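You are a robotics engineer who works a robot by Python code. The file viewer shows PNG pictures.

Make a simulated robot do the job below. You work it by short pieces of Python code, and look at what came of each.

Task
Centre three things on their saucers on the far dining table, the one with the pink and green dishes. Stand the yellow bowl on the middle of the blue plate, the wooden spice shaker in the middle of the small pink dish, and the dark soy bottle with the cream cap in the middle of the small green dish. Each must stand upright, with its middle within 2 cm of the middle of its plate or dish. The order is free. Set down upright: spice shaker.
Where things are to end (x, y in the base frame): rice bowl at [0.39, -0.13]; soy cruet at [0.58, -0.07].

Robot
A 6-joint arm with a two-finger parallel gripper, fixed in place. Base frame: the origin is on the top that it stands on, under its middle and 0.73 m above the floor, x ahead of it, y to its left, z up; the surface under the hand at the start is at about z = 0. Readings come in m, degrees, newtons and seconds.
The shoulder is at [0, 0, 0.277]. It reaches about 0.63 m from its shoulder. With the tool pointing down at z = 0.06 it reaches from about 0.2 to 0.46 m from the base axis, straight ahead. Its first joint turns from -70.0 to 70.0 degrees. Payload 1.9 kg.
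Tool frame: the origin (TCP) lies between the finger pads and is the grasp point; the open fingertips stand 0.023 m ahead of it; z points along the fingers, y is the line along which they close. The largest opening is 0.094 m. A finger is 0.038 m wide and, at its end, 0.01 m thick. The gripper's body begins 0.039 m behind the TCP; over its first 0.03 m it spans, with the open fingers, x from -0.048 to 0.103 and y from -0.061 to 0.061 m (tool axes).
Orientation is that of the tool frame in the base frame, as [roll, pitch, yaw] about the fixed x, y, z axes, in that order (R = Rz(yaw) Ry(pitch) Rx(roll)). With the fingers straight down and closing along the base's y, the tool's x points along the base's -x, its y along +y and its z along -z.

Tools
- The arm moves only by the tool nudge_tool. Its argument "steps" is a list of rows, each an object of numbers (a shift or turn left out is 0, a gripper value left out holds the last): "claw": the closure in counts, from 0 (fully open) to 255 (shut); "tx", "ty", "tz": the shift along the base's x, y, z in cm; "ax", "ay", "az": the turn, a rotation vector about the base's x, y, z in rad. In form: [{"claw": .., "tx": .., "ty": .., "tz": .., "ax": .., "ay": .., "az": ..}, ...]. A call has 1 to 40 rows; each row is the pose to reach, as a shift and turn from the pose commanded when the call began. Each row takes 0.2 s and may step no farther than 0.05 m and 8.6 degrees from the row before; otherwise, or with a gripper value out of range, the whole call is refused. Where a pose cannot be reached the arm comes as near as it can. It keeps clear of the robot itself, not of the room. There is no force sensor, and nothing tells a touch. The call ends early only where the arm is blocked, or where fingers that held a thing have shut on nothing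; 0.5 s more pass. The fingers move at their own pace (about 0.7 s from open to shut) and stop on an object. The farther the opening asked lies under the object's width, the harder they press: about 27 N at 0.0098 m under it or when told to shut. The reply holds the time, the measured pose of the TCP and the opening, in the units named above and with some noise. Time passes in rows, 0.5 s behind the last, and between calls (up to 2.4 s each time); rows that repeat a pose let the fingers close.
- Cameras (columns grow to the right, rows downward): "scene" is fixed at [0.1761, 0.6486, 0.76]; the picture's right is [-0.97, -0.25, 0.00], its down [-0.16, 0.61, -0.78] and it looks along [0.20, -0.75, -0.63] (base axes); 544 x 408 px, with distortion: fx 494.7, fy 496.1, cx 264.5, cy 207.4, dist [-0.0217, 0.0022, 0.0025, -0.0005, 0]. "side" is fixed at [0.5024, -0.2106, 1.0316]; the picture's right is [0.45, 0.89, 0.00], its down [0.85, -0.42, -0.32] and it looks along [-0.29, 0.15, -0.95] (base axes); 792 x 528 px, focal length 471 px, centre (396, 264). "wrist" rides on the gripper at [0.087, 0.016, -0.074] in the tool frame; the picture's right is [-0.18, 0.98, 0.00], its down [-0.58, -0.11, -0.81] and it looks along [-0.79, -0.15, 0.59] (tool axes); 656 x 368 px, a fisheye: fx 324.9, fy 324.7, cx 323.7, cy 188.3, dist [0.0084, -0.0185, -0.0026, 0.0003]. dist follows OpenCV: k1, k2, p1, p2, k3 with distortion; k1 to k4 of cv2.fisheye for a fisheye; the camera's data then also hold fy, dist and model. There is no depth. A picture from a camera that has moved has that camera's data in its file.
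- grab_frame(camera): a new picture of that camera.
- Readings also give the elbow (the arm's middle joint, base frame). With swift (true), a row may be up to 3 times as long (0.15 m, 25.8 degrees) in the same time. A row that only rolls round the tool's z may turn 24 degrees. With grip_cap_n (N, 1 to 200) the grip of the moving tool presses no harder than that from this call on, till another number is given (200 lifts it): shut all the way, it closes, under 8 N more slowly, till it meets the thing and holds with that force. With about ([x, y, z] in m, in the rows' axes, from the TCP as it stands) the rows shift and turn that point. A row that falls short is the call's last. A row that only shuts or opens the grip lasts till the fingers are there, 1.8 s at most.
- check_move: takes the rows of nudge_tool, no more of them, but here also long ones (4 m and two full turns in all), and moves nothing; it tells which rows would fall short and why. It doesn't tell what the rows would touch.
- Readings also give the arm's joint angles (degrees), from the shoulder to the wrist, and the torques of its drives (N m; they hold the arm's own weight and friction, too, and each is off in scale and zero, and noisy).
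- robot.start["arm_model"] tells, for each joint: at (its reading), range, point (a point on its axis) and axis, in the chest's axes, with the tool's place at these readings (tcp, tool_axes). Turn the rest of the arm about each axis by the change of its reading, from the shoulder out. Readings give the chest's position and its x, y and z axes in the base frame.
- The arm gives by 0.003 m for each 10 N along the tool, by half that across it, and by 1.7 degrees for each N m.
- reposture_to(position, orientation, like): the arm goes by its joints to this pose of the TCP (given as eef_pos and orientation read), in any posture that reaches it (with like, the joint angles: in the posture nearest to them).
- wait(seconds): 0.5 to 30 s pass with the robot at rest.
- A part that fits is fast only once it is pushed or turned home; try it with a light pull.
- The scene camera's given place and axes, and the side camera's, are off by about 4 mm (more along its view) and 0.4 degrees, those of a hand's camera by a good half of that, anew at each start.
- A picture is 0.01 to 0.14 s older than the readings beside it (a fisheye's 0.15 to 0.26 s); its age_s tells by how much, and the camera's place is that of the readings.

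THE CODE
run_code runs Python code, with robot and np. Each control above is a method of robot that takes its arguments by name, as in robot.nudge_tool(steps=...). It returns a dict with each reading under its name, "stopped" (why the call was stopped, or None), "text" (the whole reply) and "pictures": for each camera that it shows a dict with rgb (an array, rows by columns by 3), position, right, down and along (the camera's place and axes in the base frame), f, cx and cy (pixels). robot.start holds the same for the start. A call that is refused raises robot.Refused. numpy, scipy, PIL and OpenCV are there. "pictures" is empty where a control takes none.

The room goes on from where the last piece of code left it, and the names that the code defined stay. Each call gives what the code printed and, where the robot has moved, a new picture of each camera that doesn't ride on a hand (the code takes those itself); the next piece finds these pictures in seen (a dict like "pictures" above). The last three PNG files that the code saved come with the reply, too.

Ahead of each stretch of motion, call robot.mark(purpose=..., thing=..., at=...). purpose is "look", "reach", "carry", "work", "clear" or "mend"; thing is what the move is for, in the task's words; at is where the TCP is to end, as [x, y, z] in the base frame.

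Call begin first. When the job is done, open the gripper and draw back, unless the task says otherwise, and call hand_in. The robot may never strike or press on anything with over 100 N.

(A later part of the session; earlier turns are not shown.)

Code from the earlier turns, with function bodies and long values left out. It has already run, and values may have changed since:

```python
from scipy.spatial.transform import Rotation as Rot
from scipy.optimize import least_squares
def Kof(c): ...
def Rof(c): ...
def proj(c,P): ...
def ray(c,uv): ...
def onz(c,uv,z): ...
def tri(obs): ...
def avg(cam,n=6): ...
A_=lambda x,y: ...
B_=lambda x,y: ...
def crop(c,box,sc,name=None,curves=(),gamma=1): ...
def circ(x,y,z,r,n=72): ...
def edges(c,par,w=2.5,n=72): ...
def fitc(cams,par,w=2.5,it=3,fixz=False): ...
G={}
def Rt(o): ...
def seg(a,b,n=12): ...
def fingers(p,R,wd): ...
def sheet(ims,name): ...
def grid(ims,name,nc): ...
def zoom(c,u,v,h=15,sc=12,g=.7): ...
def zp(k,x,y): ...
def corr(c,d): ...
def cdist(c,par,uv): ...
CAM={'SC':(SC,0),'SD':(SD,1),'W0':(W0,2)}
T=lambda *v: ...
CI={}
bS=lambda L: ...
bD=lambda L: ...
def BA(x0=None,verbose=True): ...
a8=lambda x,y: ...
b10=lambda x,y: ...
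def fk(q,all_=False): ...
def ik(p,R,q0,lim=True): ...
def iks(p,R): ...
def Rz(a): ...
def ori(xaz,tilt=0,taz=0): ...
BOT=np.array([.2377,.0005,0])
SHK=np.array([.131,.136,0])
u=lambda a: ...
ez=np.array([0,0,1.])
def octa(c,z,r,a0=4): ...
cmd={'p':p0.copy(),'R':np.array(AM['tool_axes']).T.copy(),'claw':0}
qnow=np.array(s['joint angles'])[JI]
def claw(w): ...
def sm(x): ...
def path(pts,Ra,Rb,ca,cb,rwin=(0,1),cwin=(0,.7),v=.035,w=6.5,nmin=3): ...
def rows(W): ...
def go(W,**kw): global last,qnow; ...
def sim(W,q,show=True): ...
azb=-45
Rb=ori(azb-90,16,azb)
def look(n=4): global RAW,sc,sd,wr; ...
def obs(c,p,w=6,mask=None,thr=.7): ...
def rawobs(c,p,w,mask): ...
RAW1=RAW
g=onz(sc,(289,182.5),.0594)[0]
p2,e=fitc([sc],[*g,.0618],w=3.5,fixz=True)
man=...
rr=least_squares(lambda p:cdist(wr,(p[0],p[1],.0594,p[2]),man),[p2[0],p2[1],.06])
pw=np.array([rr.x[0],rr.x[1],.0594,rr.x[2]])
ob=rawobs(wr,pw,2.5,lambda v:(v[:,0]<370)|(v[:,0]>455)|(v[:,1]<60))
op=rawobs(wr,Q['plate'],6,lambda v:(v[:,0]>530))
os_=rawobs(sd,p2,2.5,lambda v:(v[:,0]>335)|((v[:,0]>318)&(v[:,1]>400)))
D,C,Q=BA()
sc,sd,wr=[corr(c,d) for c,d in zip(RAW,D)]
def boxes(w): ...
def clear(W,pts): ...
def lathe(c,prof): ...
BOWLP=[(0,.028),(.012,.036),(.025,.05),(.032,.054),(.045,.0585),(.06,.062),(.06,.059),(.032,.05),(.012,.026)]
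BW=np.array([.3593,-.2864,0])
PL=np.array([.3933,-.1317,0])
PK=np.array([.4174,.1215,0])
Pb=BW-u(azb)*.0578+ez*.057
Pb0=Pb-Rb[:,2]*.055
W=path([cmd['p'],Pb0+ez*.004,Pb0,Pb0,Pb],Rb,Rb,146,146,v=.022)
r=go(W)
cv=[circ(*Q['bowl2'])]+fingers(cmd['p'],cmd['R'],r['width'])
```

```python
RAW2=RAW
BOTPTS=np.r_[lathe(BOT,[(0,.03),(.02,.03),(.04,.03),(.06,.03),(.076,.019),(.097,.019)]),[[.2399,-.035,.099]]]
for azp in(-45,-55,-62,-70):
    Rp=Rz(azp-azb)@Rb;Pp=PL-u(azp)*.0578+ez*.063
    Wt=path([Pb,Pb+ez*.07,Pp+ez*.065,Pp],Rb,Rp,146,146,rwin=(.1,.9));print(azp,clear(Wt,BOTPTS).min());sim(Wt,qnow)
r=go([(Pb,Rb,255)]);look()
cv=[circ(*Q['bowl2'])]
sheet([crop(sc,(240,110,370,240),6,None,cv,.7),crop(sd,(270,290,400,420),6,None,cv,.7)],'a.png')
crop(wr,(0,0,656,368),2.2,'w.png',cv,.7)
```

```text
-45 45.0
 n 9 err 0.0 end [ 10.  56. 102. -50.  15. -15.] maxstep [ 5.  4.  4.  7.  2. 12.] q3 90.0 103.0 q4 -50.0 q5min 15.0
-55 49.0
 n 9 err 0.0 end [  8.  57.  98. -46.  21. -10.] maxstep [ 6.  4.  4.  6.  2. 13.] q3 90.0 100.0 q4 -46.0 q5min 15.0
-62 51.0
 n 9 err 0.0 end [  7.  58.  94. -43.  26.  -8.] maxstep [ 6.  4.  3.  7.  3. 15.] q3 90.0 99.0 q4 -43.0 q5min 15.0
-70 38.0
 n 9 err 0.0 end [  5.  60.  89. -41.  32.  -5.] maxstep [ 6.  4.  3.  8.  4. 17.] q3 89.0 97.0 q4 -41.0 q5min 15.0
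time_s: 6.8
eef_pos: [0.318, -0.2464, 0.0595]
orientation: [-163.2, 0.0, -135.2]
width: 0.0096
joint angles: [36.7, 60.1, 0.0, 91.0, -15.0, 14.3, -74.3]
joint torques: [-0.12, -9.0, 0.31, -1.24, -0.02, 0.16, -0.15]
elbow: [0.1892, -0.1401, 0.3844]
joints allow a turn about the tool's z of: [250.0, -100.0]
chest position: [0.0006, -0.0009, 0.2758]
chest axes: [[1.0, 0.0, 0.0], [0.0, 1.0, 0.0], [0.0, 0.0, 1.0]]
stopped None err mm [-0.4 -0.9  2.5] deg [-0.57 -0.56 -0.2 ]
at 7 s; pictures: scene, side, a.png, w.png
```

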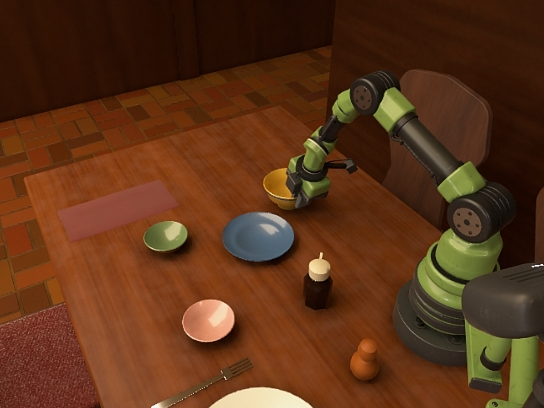

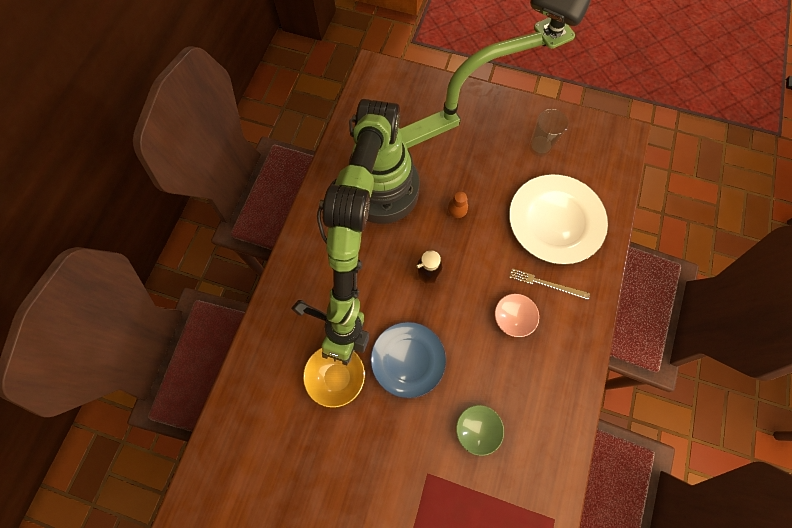

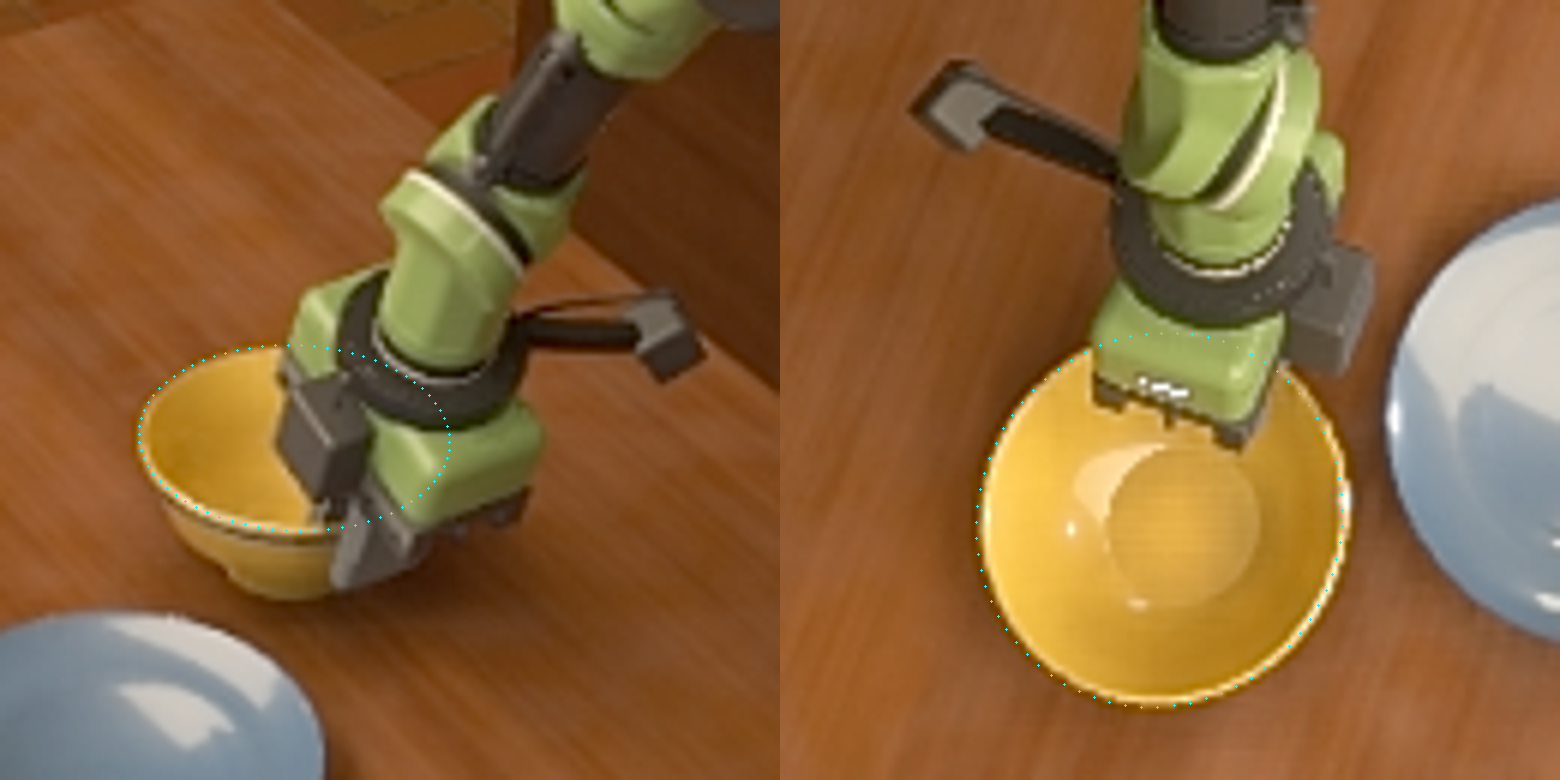

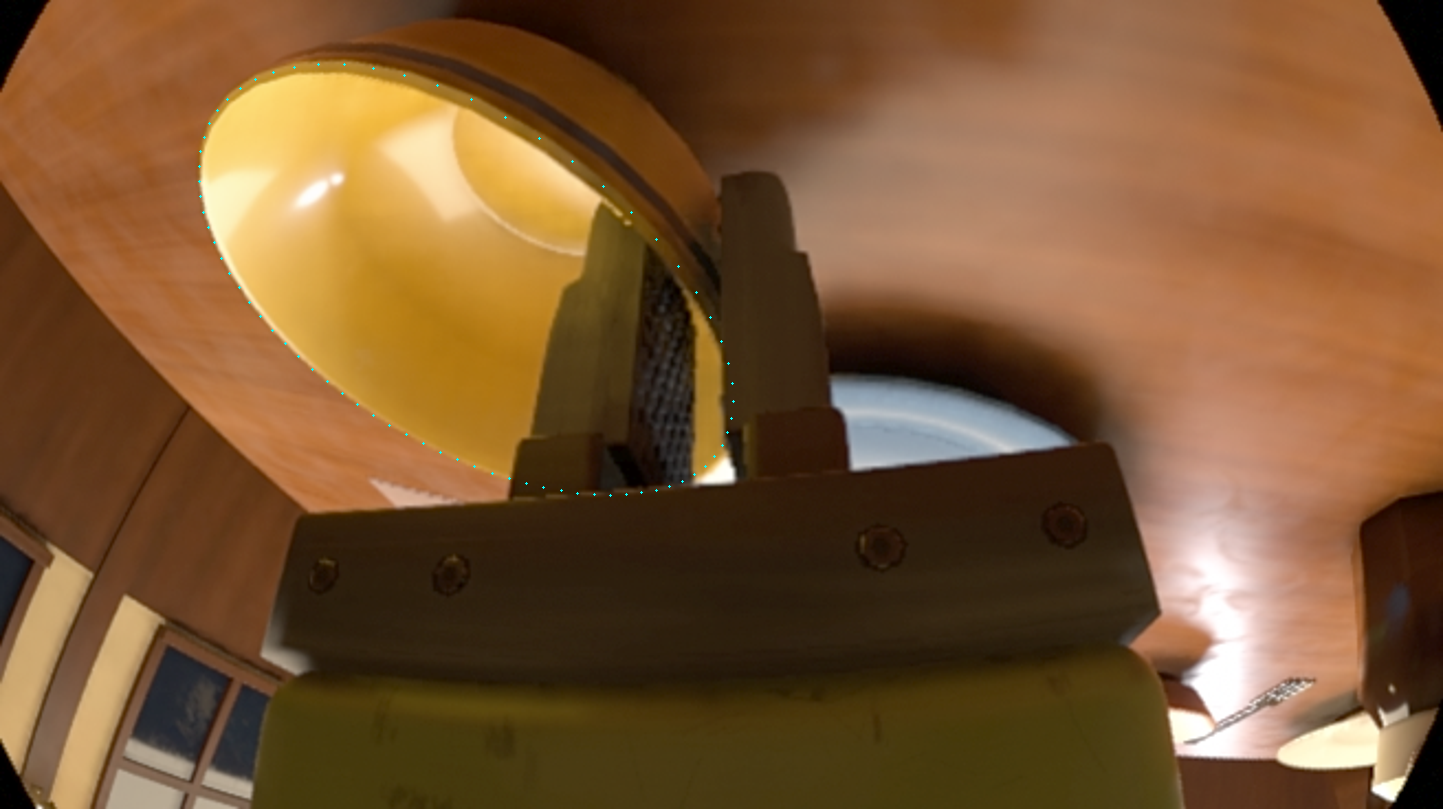

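```python
azp=-45;Rp=ori(azp-90,18,azp);Pp=PL-u(azp)*.057+ez*.065
W=path([Pb,Pb+ez*.07,Pp+ez*.055,Pp+ez*.022],Rb,Rp,255,255,rwin=(.1,.9),v=.03)
robot.mark(purpose='carry',thing='yellow bowl',at=Pp.tolist())
r=go(W);look()
def circ3(p,n=72):
    R=Rot.from_rotvec([p[3],p[4],0]).as_matrix();return circ(0,0,0,.062,n)@R.T+p[:3]
pb=np.r_[PL[:2],.0594+.006+.022,0,0]
cv=[circ3(pb),circ(*Q['plate'])]
sheet([crop(sc,(210,150,340,280),6,None,cv,.7),crop(sd,(345,295,475,425),6,None,cv,.7)],'a.png')
crop(wr,(0,0,656,368),2.2,'w.png',cv,.7)
```

```text
time_s: 9.1
eef_pos: [0.3541, -0.0906, 0.089]
orientation: [-162.5, 0.0, -135.3]
width: 0.0095
joint angles: [9.8, 50.8, 0.0, 103.9, -47.8, 17.0, -17.5]
joint torques: [0.12, -10.87, 0.32, -3.4, -0.15, -0.2, -0.04]
elbow: [0.2131, -0.0385, 0.4189]
joints allow a turn about the tool's z of: [190.0, -160.0]
chest position: [0.0006, -0.0009, 0.2758]
chest axes: [[1.0, 0.0, 0.0], [0.0, 1.0, 0.0], [0.0, 0.0, 1.0]]
stopped None err mm [1.1 0.8 2. ] deg [ 0.35  0.35 -0.3 ]
at 9 s; pictures: scene, side, a.png, w.png
```

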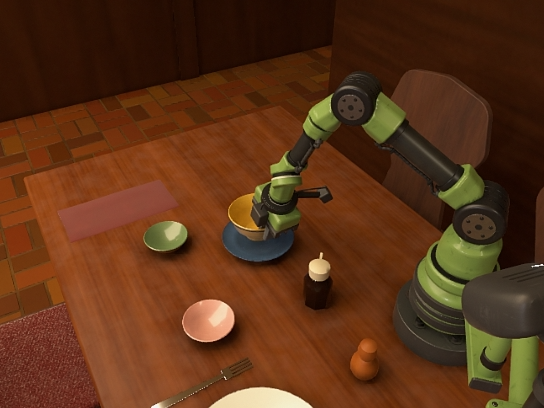

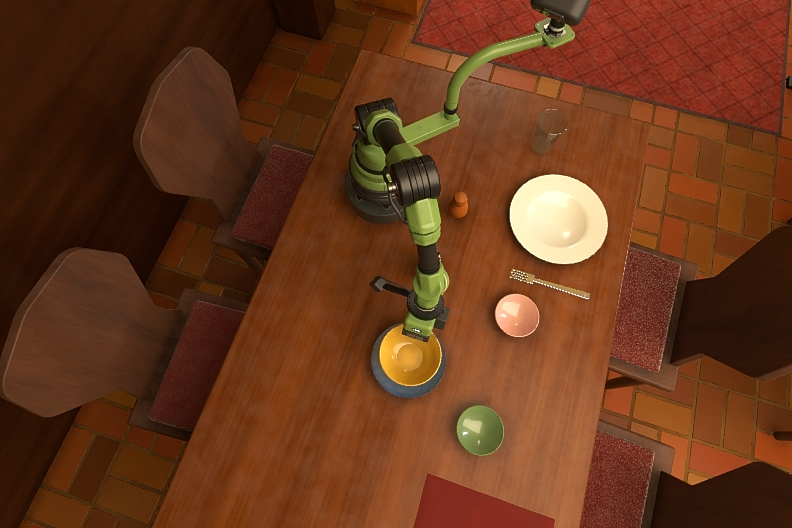

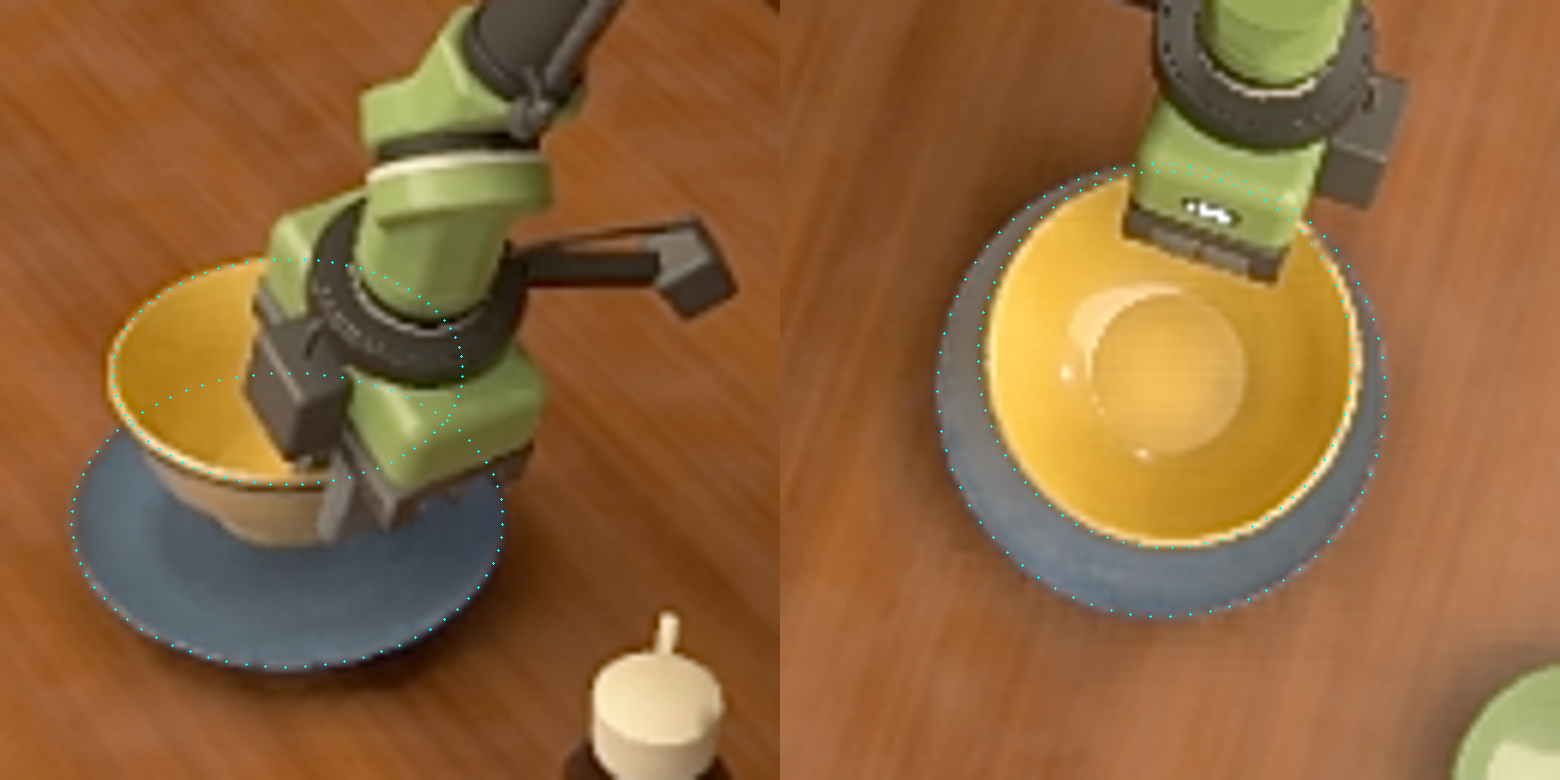

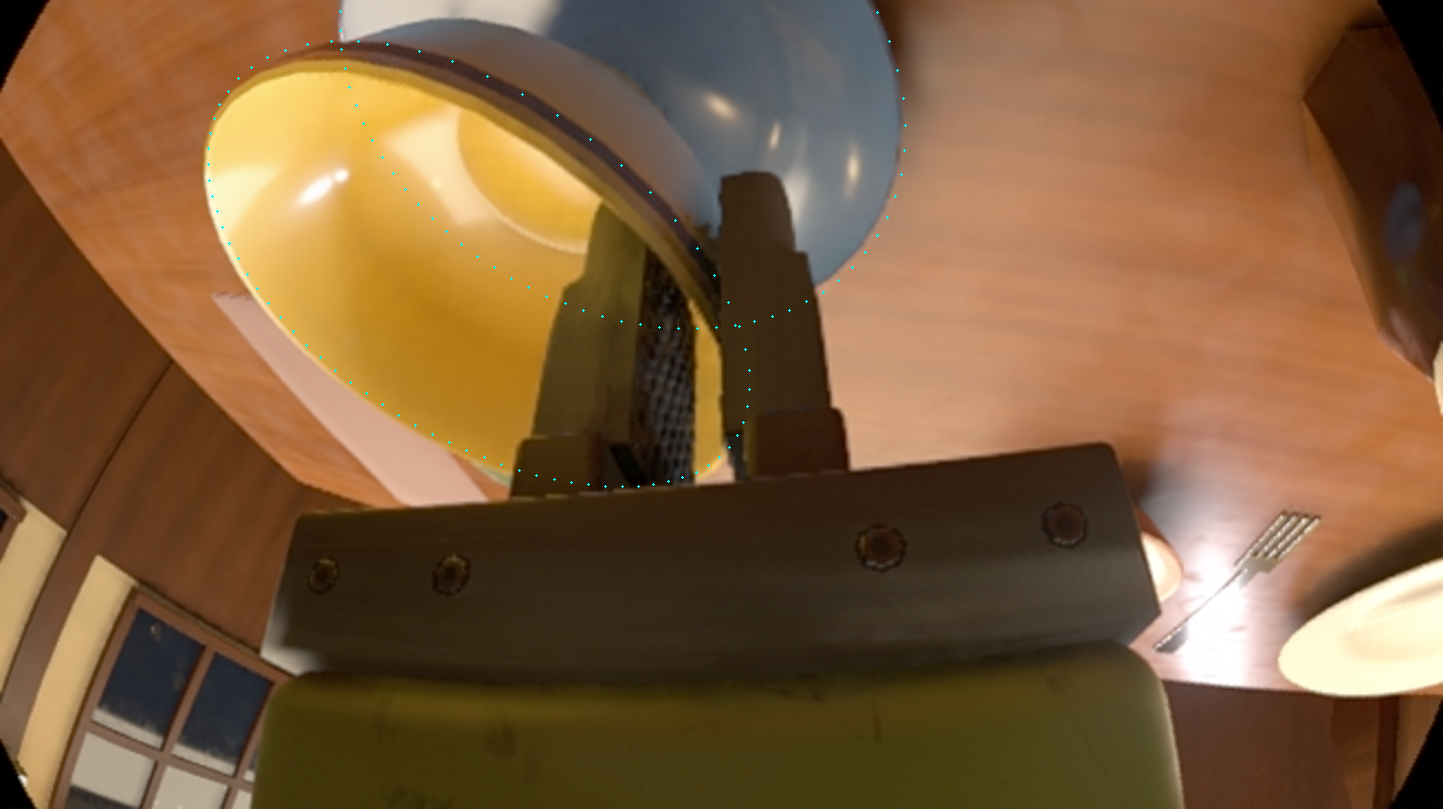

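```python
RAW3=RAW
Pp2=Pp+[-.001,-.0005,-.002]
r=go(path([cmd['p'],Pp2],Rp,Rp,255,255,v=.009));look()
pb=np.r_[PL[:2],.0594+.006,0,0]
cv=[circ3(pb),circ(*Q['plate'])]
sheet([crop(sc,(210,150,340,280),6,None,cv,.7),crop(sd,(345,295,475,425),6,None,cv,.7)],'a.png')
crop(wr,(0,0,656,368),2.2,'w.png',cv,.7)
```

```text
time_s: 10.3
eef_pos: [0.3516, -0.0911, 0.0642]
orientation: [-161.6, 0.4, -135.2]
width: 0.0095
joint angles: [9.9, 55.0, 0.0, 104.5, -67.1, 13.2, 4.0]
joint torques: [-0.05, -10.03, 0.37, -1.86, -0.06, 0.0, -0.09]
elbow: [0.2201, -0.0424, 0.4055]
joints allow a turn about the tool's z of: [170.0, -170.0]
chest position: [0.0006, -0.0009, 0.2758]
chest axes: [[1.0, 0.0, 0.0], [0.0, 1.0, 0.0], [0.0, 0.0, 1.0]]
stopped None err mm [-0.4  0.8  1.2] deg [-0.   -0.57 -0.2 ]
at 10 s; pictures: scene, side, a.png, w.png
```

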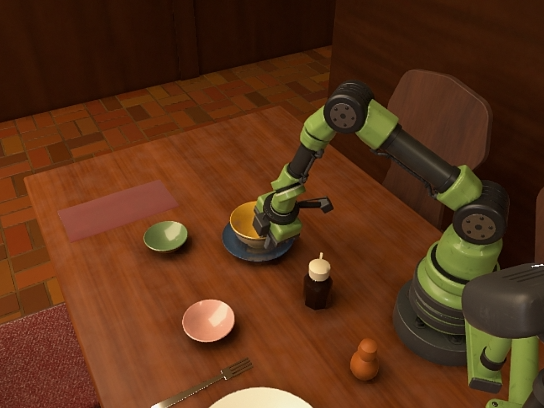

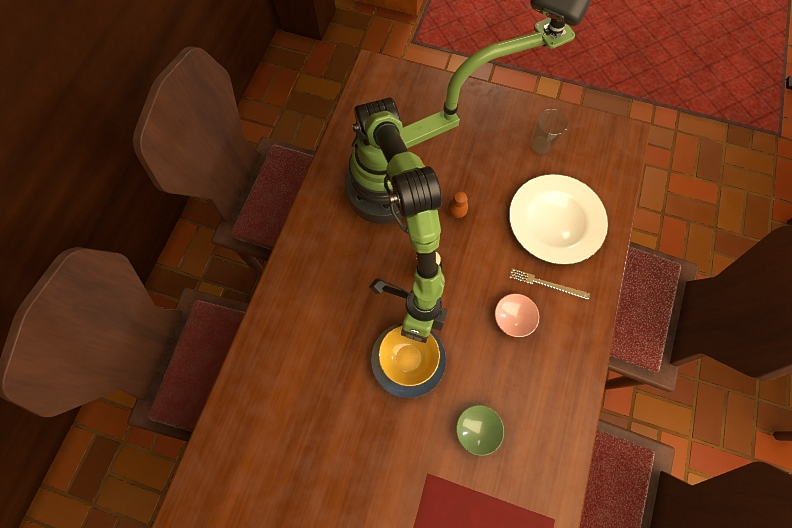

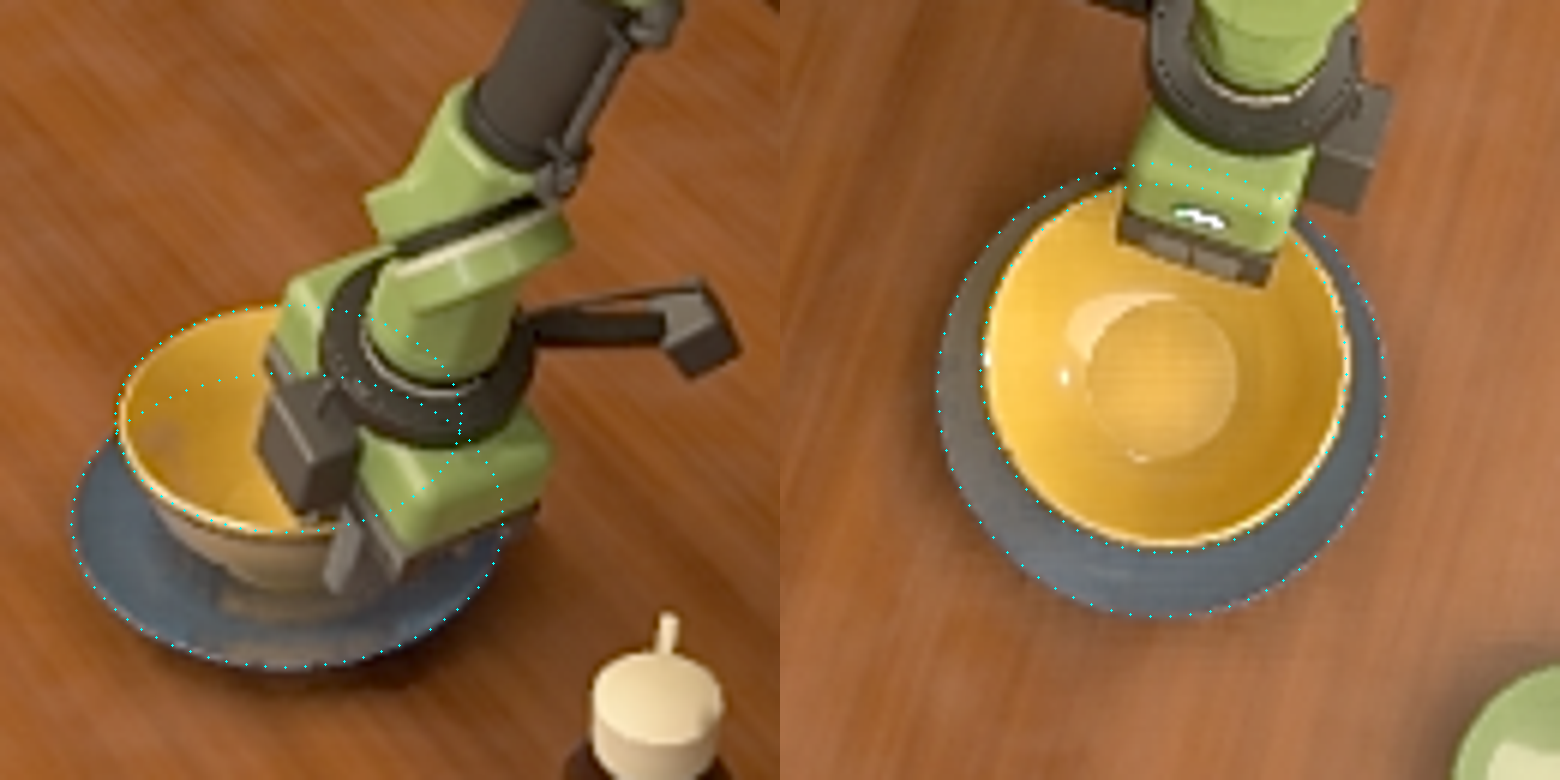

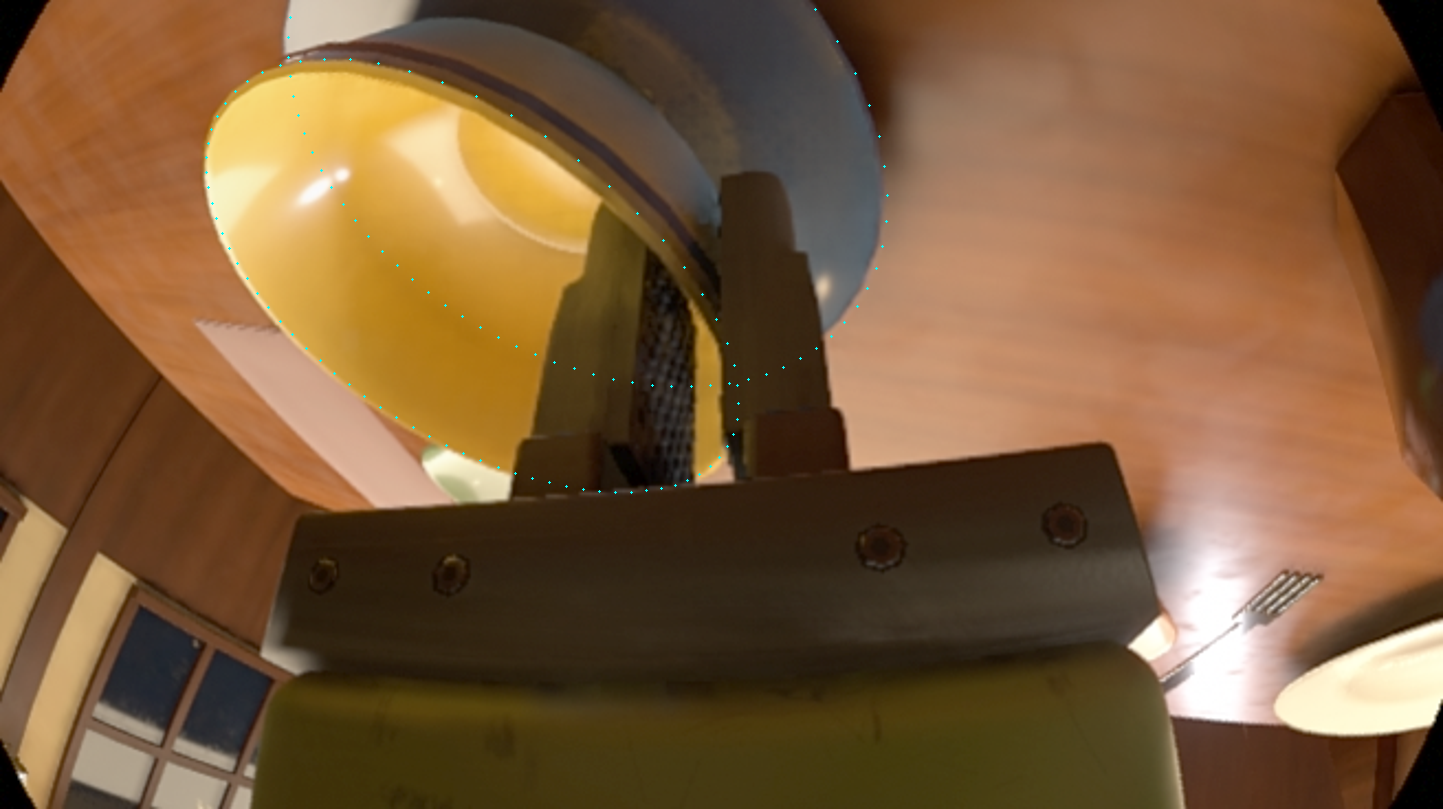

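```python
SHKP=[(0,.016),(.01,.023),(.018,.0245),(.03,.021),(.044,.012),(.056,.0158),(.072,.0135),(.08,.003)]
Rs=ori(-70,18,-70);Ps=SHK+ez*.066-u(-70)*.003;Ps0=Ps+ez*.055
W=path([cmd['p'],cmd['p']-Rp[:,2]*.17,Ps0+[.05,-.05,.07],Ps0+ez*.05,Ps0],Rp,Rs,160,claw(.06),rwin=(.15,.9),cwin=(.2,.8))
print(clear(W,BOTPTS),clear(W,lathe(PL+ez*.006,BOWLP)),clear(W,lathe(SHK,SHKP)));sim(W,qnow);print(np.array([w[0] for w in W])[:,2])
ck=robot.check_move(steps=rows(W+[(Ps,Rs,92)]))['text'];print(ck)
assert 'every row is in reach' in ck and clear(W,BOTPTS).min()>25 and clear(W,lathe(PL+ez*.006,BOWLP)).min()>7
robot.mark(purpose='clear',thing='yellow bowl',at=W[3][0].tolist())
r=go([(cmd['p'],Rp,160)])
robot.mark(purpose='reach',thing='wooden spice shaker',at=Ps.tolist())
r=go(W);look()
cv=[circ(*SHK[:2],z,r_,36) for z,r_ in [(.018,.0245),(.056,.0158),(.072,.0135)]]+fingers(cmd['p'],cmd['R'],r['width'])
sheet([crop(sc,(300,270,440,408),6,None,cv,.7),crop(sd,(395,140,525,270),6,None,cv,.7)],'a.png')
crop(wr,(0,0,656,368),2.2,'w.png',cv,.7)
```

```text
[ 42.  42.  40.  40.  53.  41.  39.  43.  48.  54.  61.  70.  73.  78.
  91. 107. 118. 123. 122. 121.] [ 13.  13.  13.  29.  54.  80. 101. 117. 132. 146. 160. 176. 192. 212.
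 236. 260. 274. 280. 280. 279.] [225. 225. 223. 217. 205. 189. 175. 164. 155. 141. 127. 114. 101.  89.
  73.  57.  46.  39.  31.  29.]
 n 20 err 0.0 end [-59.  34. 137. -43.  28. -23.] maxstep [8. 6. 5. 4. 3. 6.] q3 104.0 138.0 q4 -67.0 q5min 13.0
[0.0663 0.0758 0.0911 0.1111 0.1336 0.1533 0.1649 0.1721 0.177  0.1801
 0.1819 0.1825 0.1818 0.1792 0.173  0.162  0.1482 0.1341 0.1243 0.121 ]
every row is in reach
time_s: 10.9
eef_pos: [0.3513, -0.0908, 0.0646]
orientation: [-161.9, -0.1, -135.1]
width: 0.0346
joint angles: [9.8, 55.3, 0.0, 104.0, -64.9, 13.7, 1.4]
joint torques: [-0.09, -10.24, 0.36, -2.71, 0.03, 0.1, -0.14]
elbow: [0.2216, -0.0388, 0.4023]
joints allow a turn about the tool's z of: [170.0, -170.0]
chest position: [0.0006, -0.0009, 0.2758]
chest axes: [[1.0, 0.0, 0.0], [0.0, 1.0, 0.0], [0.0, 0.0, 1.0]]
stopped None err mm [-0.7  1.1  1.6] deg [-0.14  0.   -0.1 ]
time_s: 15.3
eef_pos: [0.1282, 0.1387, 0.1213]
orientation: [-180.0, -18.0, -70.3]
width: 0.0596
joint angles: [-59.2, 34.0, 0.0, 137.6, -43.0, 27.9, -22.7]
joint torques: [0.41, -6.33, 0.27, -0.79, -0.07, 0.17, -0.03]
elbow: [0.0847, 0.1427, 0.4762]
joints allow a turn about the tool's z of: [190.0, -150.0]
chest position: [0.0006, -0.0009, 0.2758]
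chest axes: [[1.0, 0.0, 0.0], [0.0, 1.0, 0.0], [0.0, 0.0, 1.0]]
stopped None err mm [-1.8 -0.1  0.3] deg [ 0.  -0.  -0.3]
at 15 s; pictures: scene, side, a.png, w.png
```

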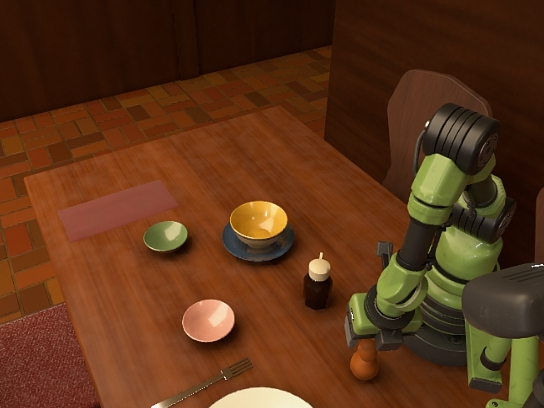

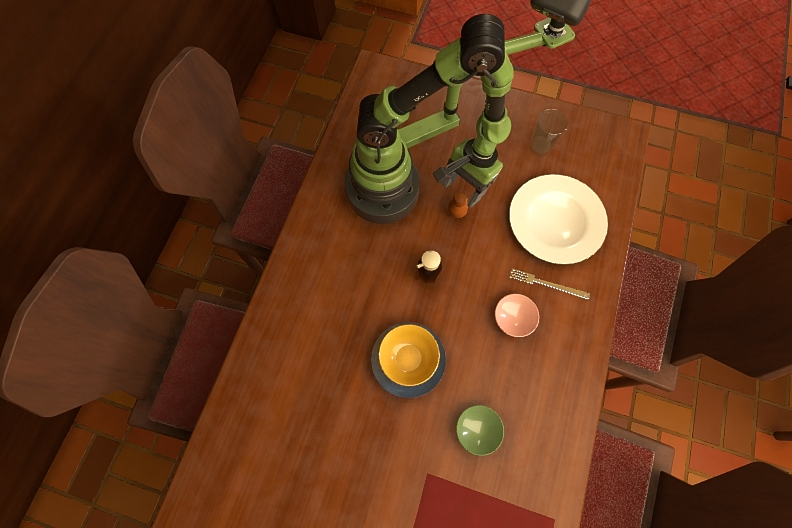

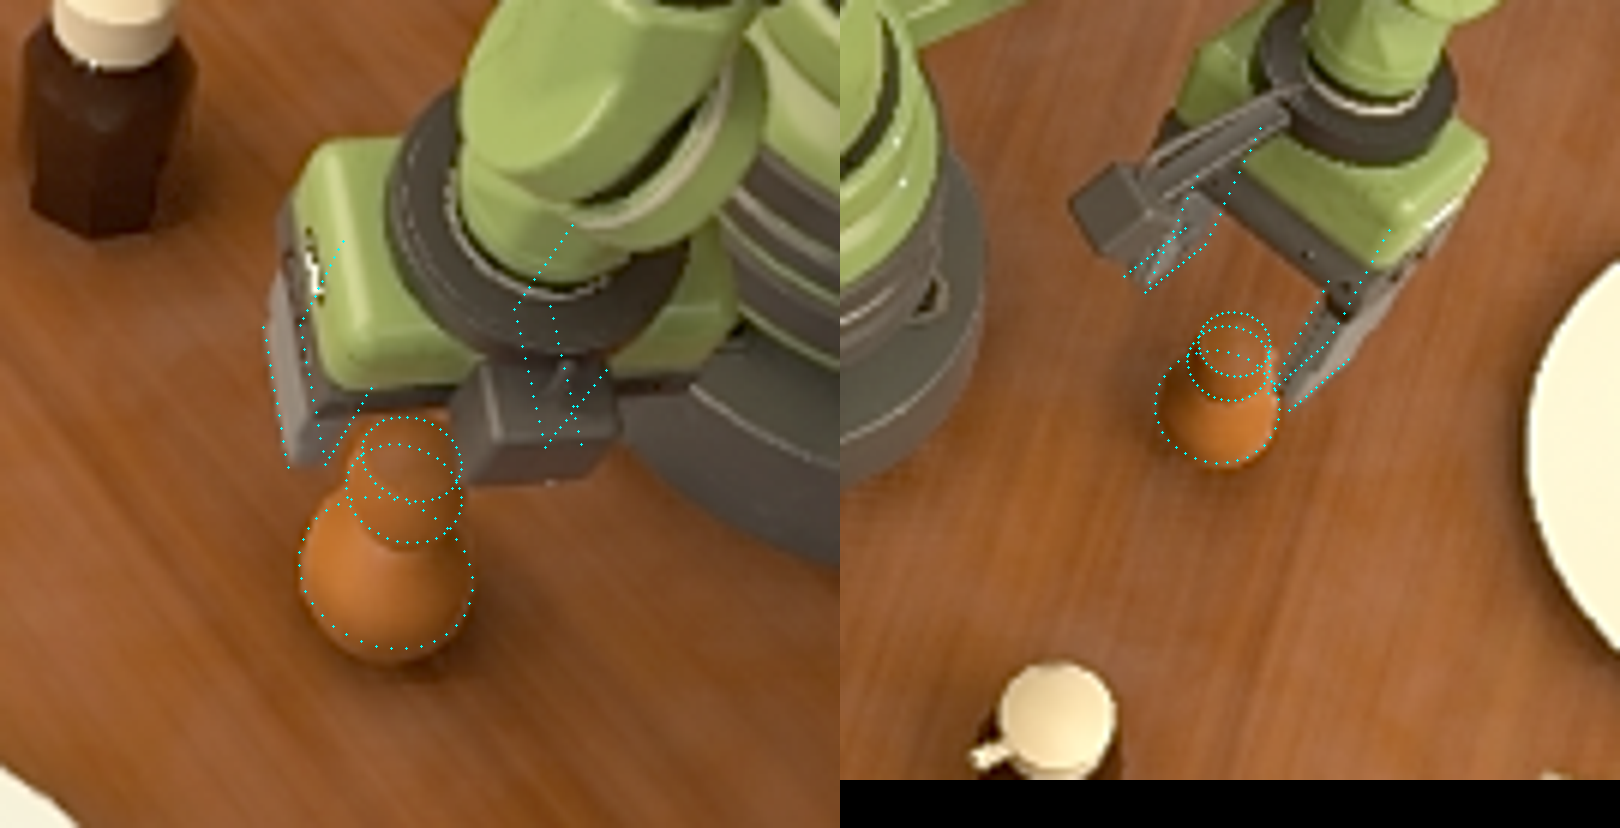

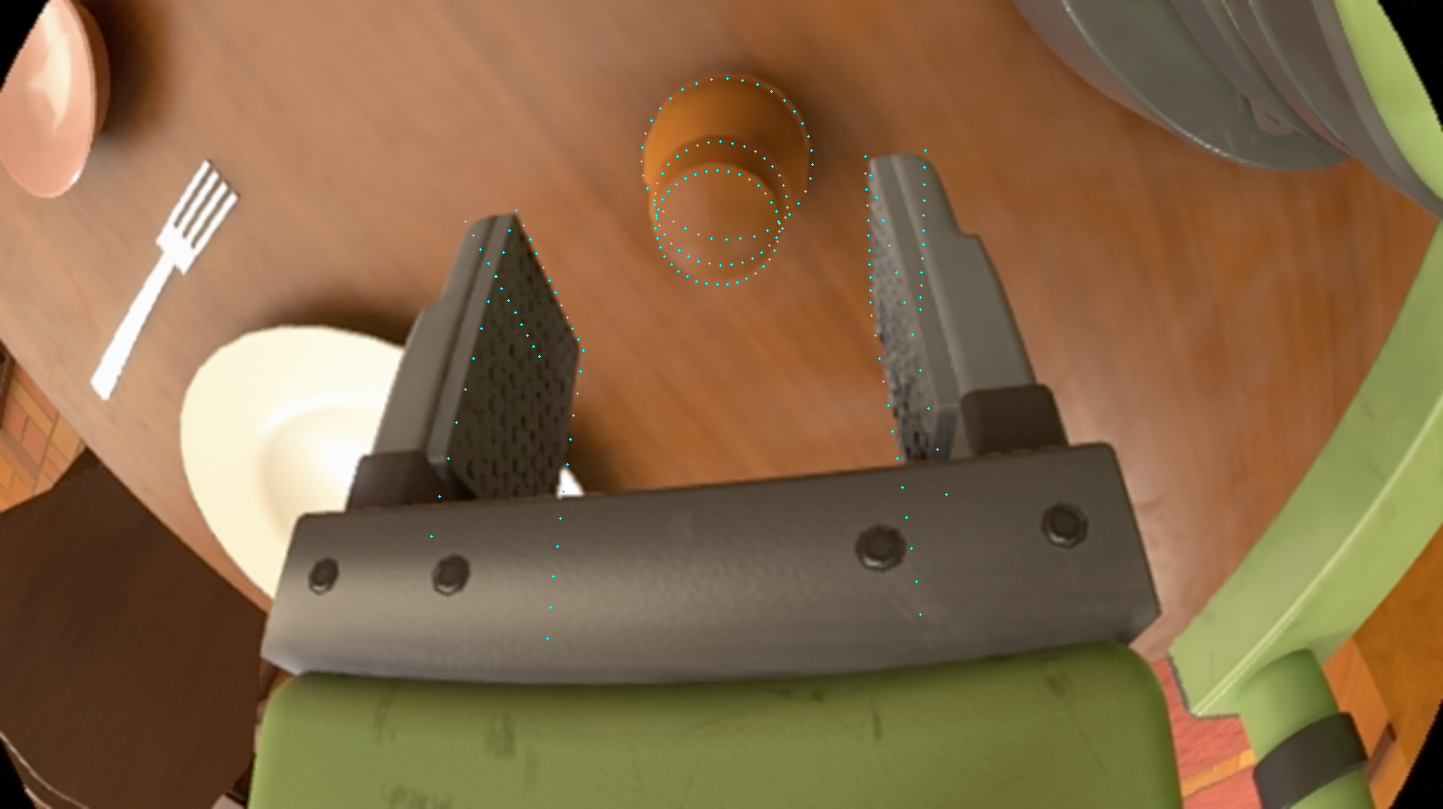

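```python
RAW4=RAW
print('bowl',fitc([sc,sd],[*PL[:2],.065,.062]))
SHK=np.array([.1315,.1355,0]);Ps=SHK+ez*.066-u(-70)*.003+[.0008,0,0]
W=path([cmd['p'],Ps],Rs,Rs,92,92,v=.017)
r=go(W+[(Ps,Rs,92),(Ps,Rs,255)],grip_cap_n=15);look()
cv=[circ(*SHK[:2],z,r_,36) for z,r_ in [(.018,.0245),(.056,.0158),(.072,.0135)]]
sheet([crop(sc,(300,270,440,408),6,None,cv,.7),crop(sd,(395,140,525,270),6,None,cv,.7)],'a.png')
crop(wr,(0,0,656,368),2.2,'w.png',cv,.7)
```

```text
bowl (array([ 0.3919, -0.13  ,  0.0665,  0.0621]), np.float64(0.10471592044916536))
time_s: 18.3
eef_pos: [0.1309, 0.1377, 0.0666]
orientation: [-179.9, -18.0, -69.9]
width: 0.033
joint angles: [-58.8, 48.6, 0.0, 136.0, -69.2, 17.9, 9.6]
joint torques: [0.06, -7.63, 0.31, -0.11, 0.08, 0.24, -0.12]
elbow: [0.1089, 0.1782, 0.4284]
joints allow a turn about the tool's z of: [160.0, -180.0]
chest position: [0.0006, -0.0009, 0.2758]
chest axes: [[1.0, 0.0, 0.0], [0.0, 1.0, 0.0], [0.0, 0.0, 1.0]]
stopped None err mm [-0.4 -0.6  0.6] deg [ 0.03 -0.09  0.13]
at 18 s; pictures: scene, side, a.png, w.png
```

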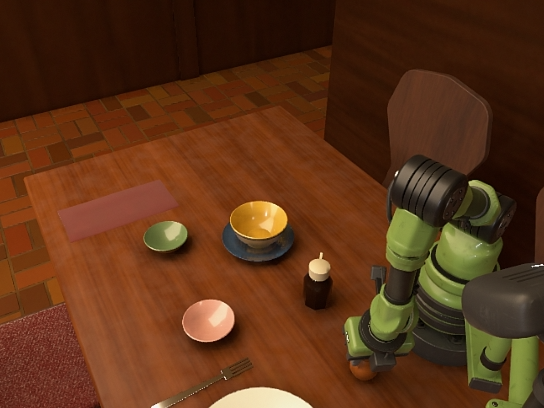

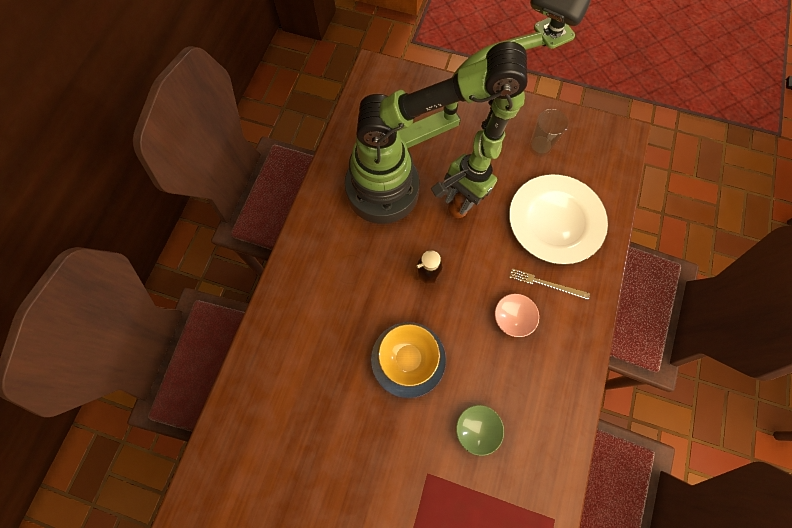

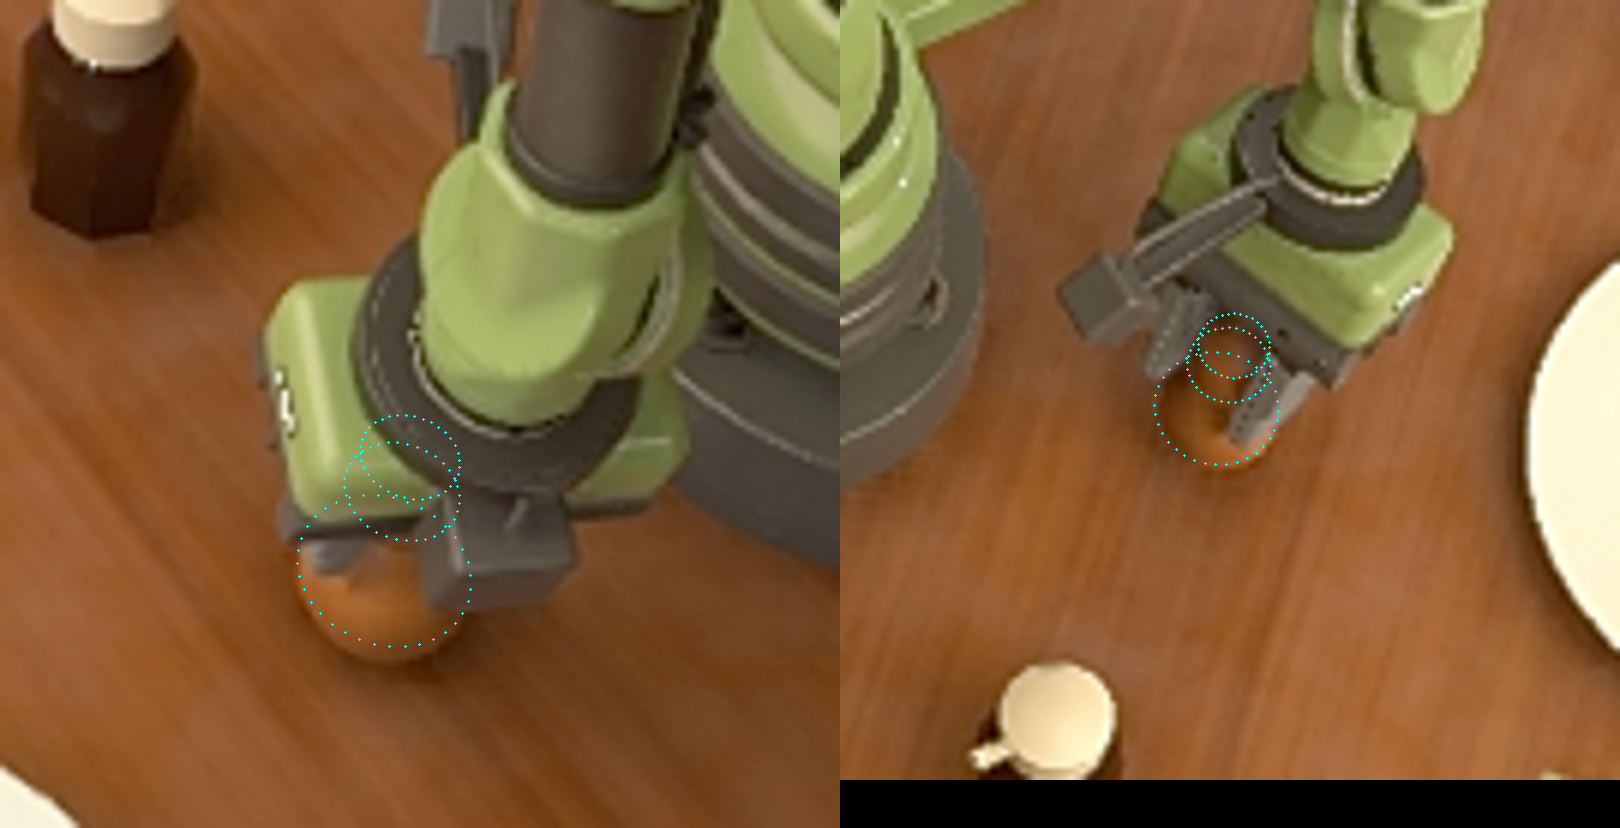

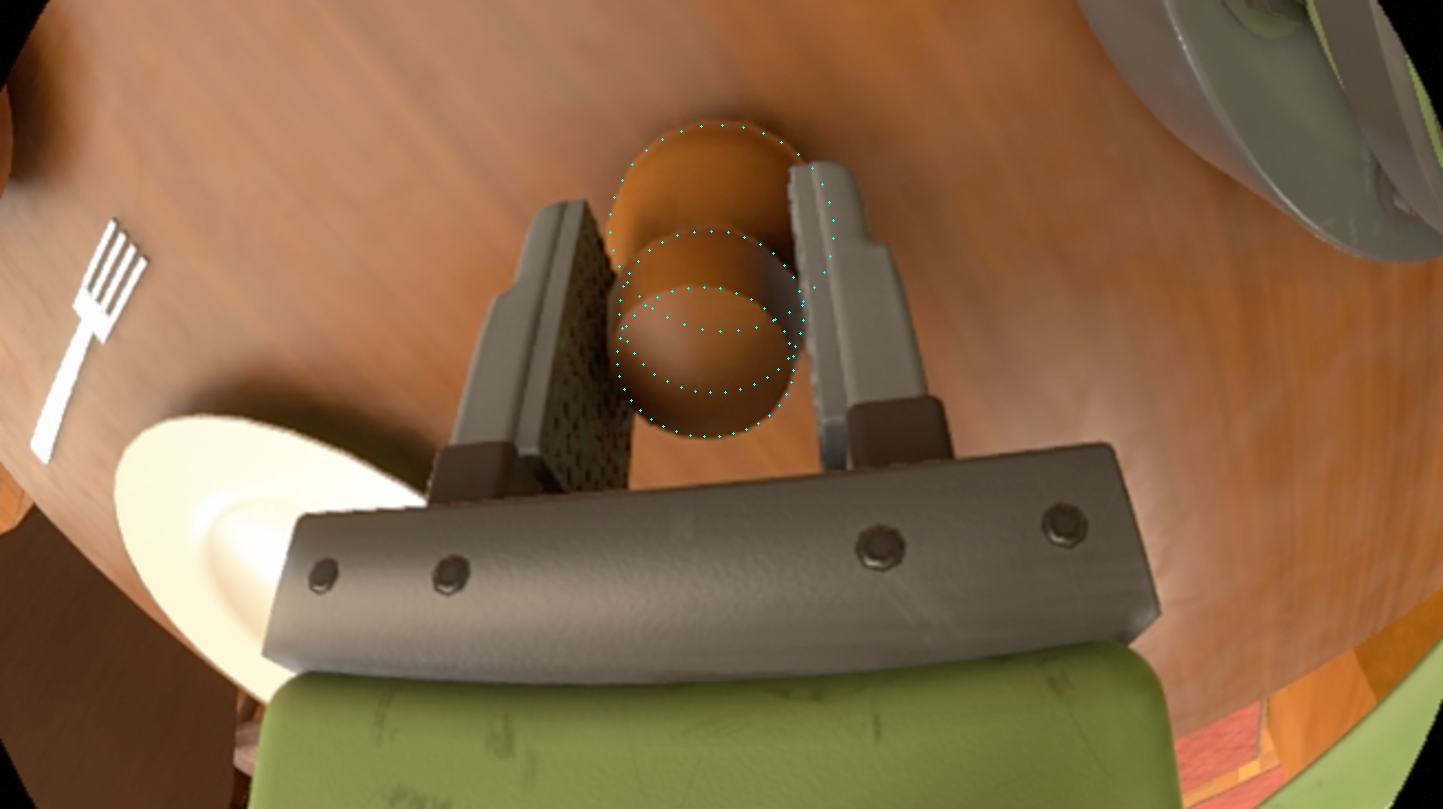

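```python
RAW5=RAW
Rk=Rz(6)@Rs;Pk=PK-u(-64)*.0025+ez*(.066+.006)
W=path([Ps,Ps+ez*.085,Pk+ez*.08,Pk+ez*.018],Rs,Rk,255,255,v=.034)
print(clear(W,BOTPTS));sim(W,qnow)
print([(round(float(np.linalg.norm((w[0]-PK)[:2])),3),round(float(w[0][2]-.066),3)) for w in W])
assert clear(W,BOTPTS).min()>30
robot.mark(purpose='carry',thing='wooden spice shaker',at=Pk.tolist())
r=go(W);look()
cv=[circ(*PK[:2],z+.024,r_,36) for z,r_ in [(.018,.0245),(.056,.0165),(.072,.0135)]]+[circ(*Q['pink'])]
sheet([crop(sc,(150,230,280,360),6,None,cv,.7),crop(sd,(460,240,590,370),6,None,cv,.7)],'a.png')
crop(wr,(0,0,656,368),2.2,'w.png',cv,.7)
```

```text
[ 99. 105. 108. 101.  93.  88.  91. 102. 113. 122. 133. 141. 142. 141.]
 n 14 err 0.0 end [-23.  69.  56. -40.  66. -98.] maxstep [ 5.  6. 12.  8.  5. 14.] q3 56.0 136.0 q4 -69.0 q5min 18.0
[(0.286, 0.005), (0.282, 0.017), (0.268, 0.034), (0.241, 0.049), (0.211, 0.058), (0.181, 0.064), (0.149, 0.067), (0.118, 0.067), (0.087, 0.066), (0.056, 0.061), (0.027, 0.052), (0.009, 0.04), (0.003, 0.028), (0.003, 0.024)]
time_s: 21.6
eef_pos: [0.4162, 0.1222, 0.0908]
orientation: [179.9, -17.9, -64.2]
width: 0.033
joint angles: [-23.2, 69.0, 0.0, 56.3, -39.7, 65.8, -98.0]
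joint torques: [0.21, -13.27, 0.3, -3.58, -0.18, -0.13, -0.03]
elbow: [0.2287, 0.0954, 0.3479]
joints allow a turn about the tool's z of: [270.0, -70.0]
chest position: [0.0006, -0.0009, 0.2758]
chest axes: [[1.0, 0.0, 0.0], [0.0, 1.0, 0.0], [0.0, 0.0, 1.0]]
stopped None err mm [-0.1 -1.5  0.8] deg [ 0.05  0.13 -0.23]
at 22 s; pictures: scene, side, a.png, w.png
```

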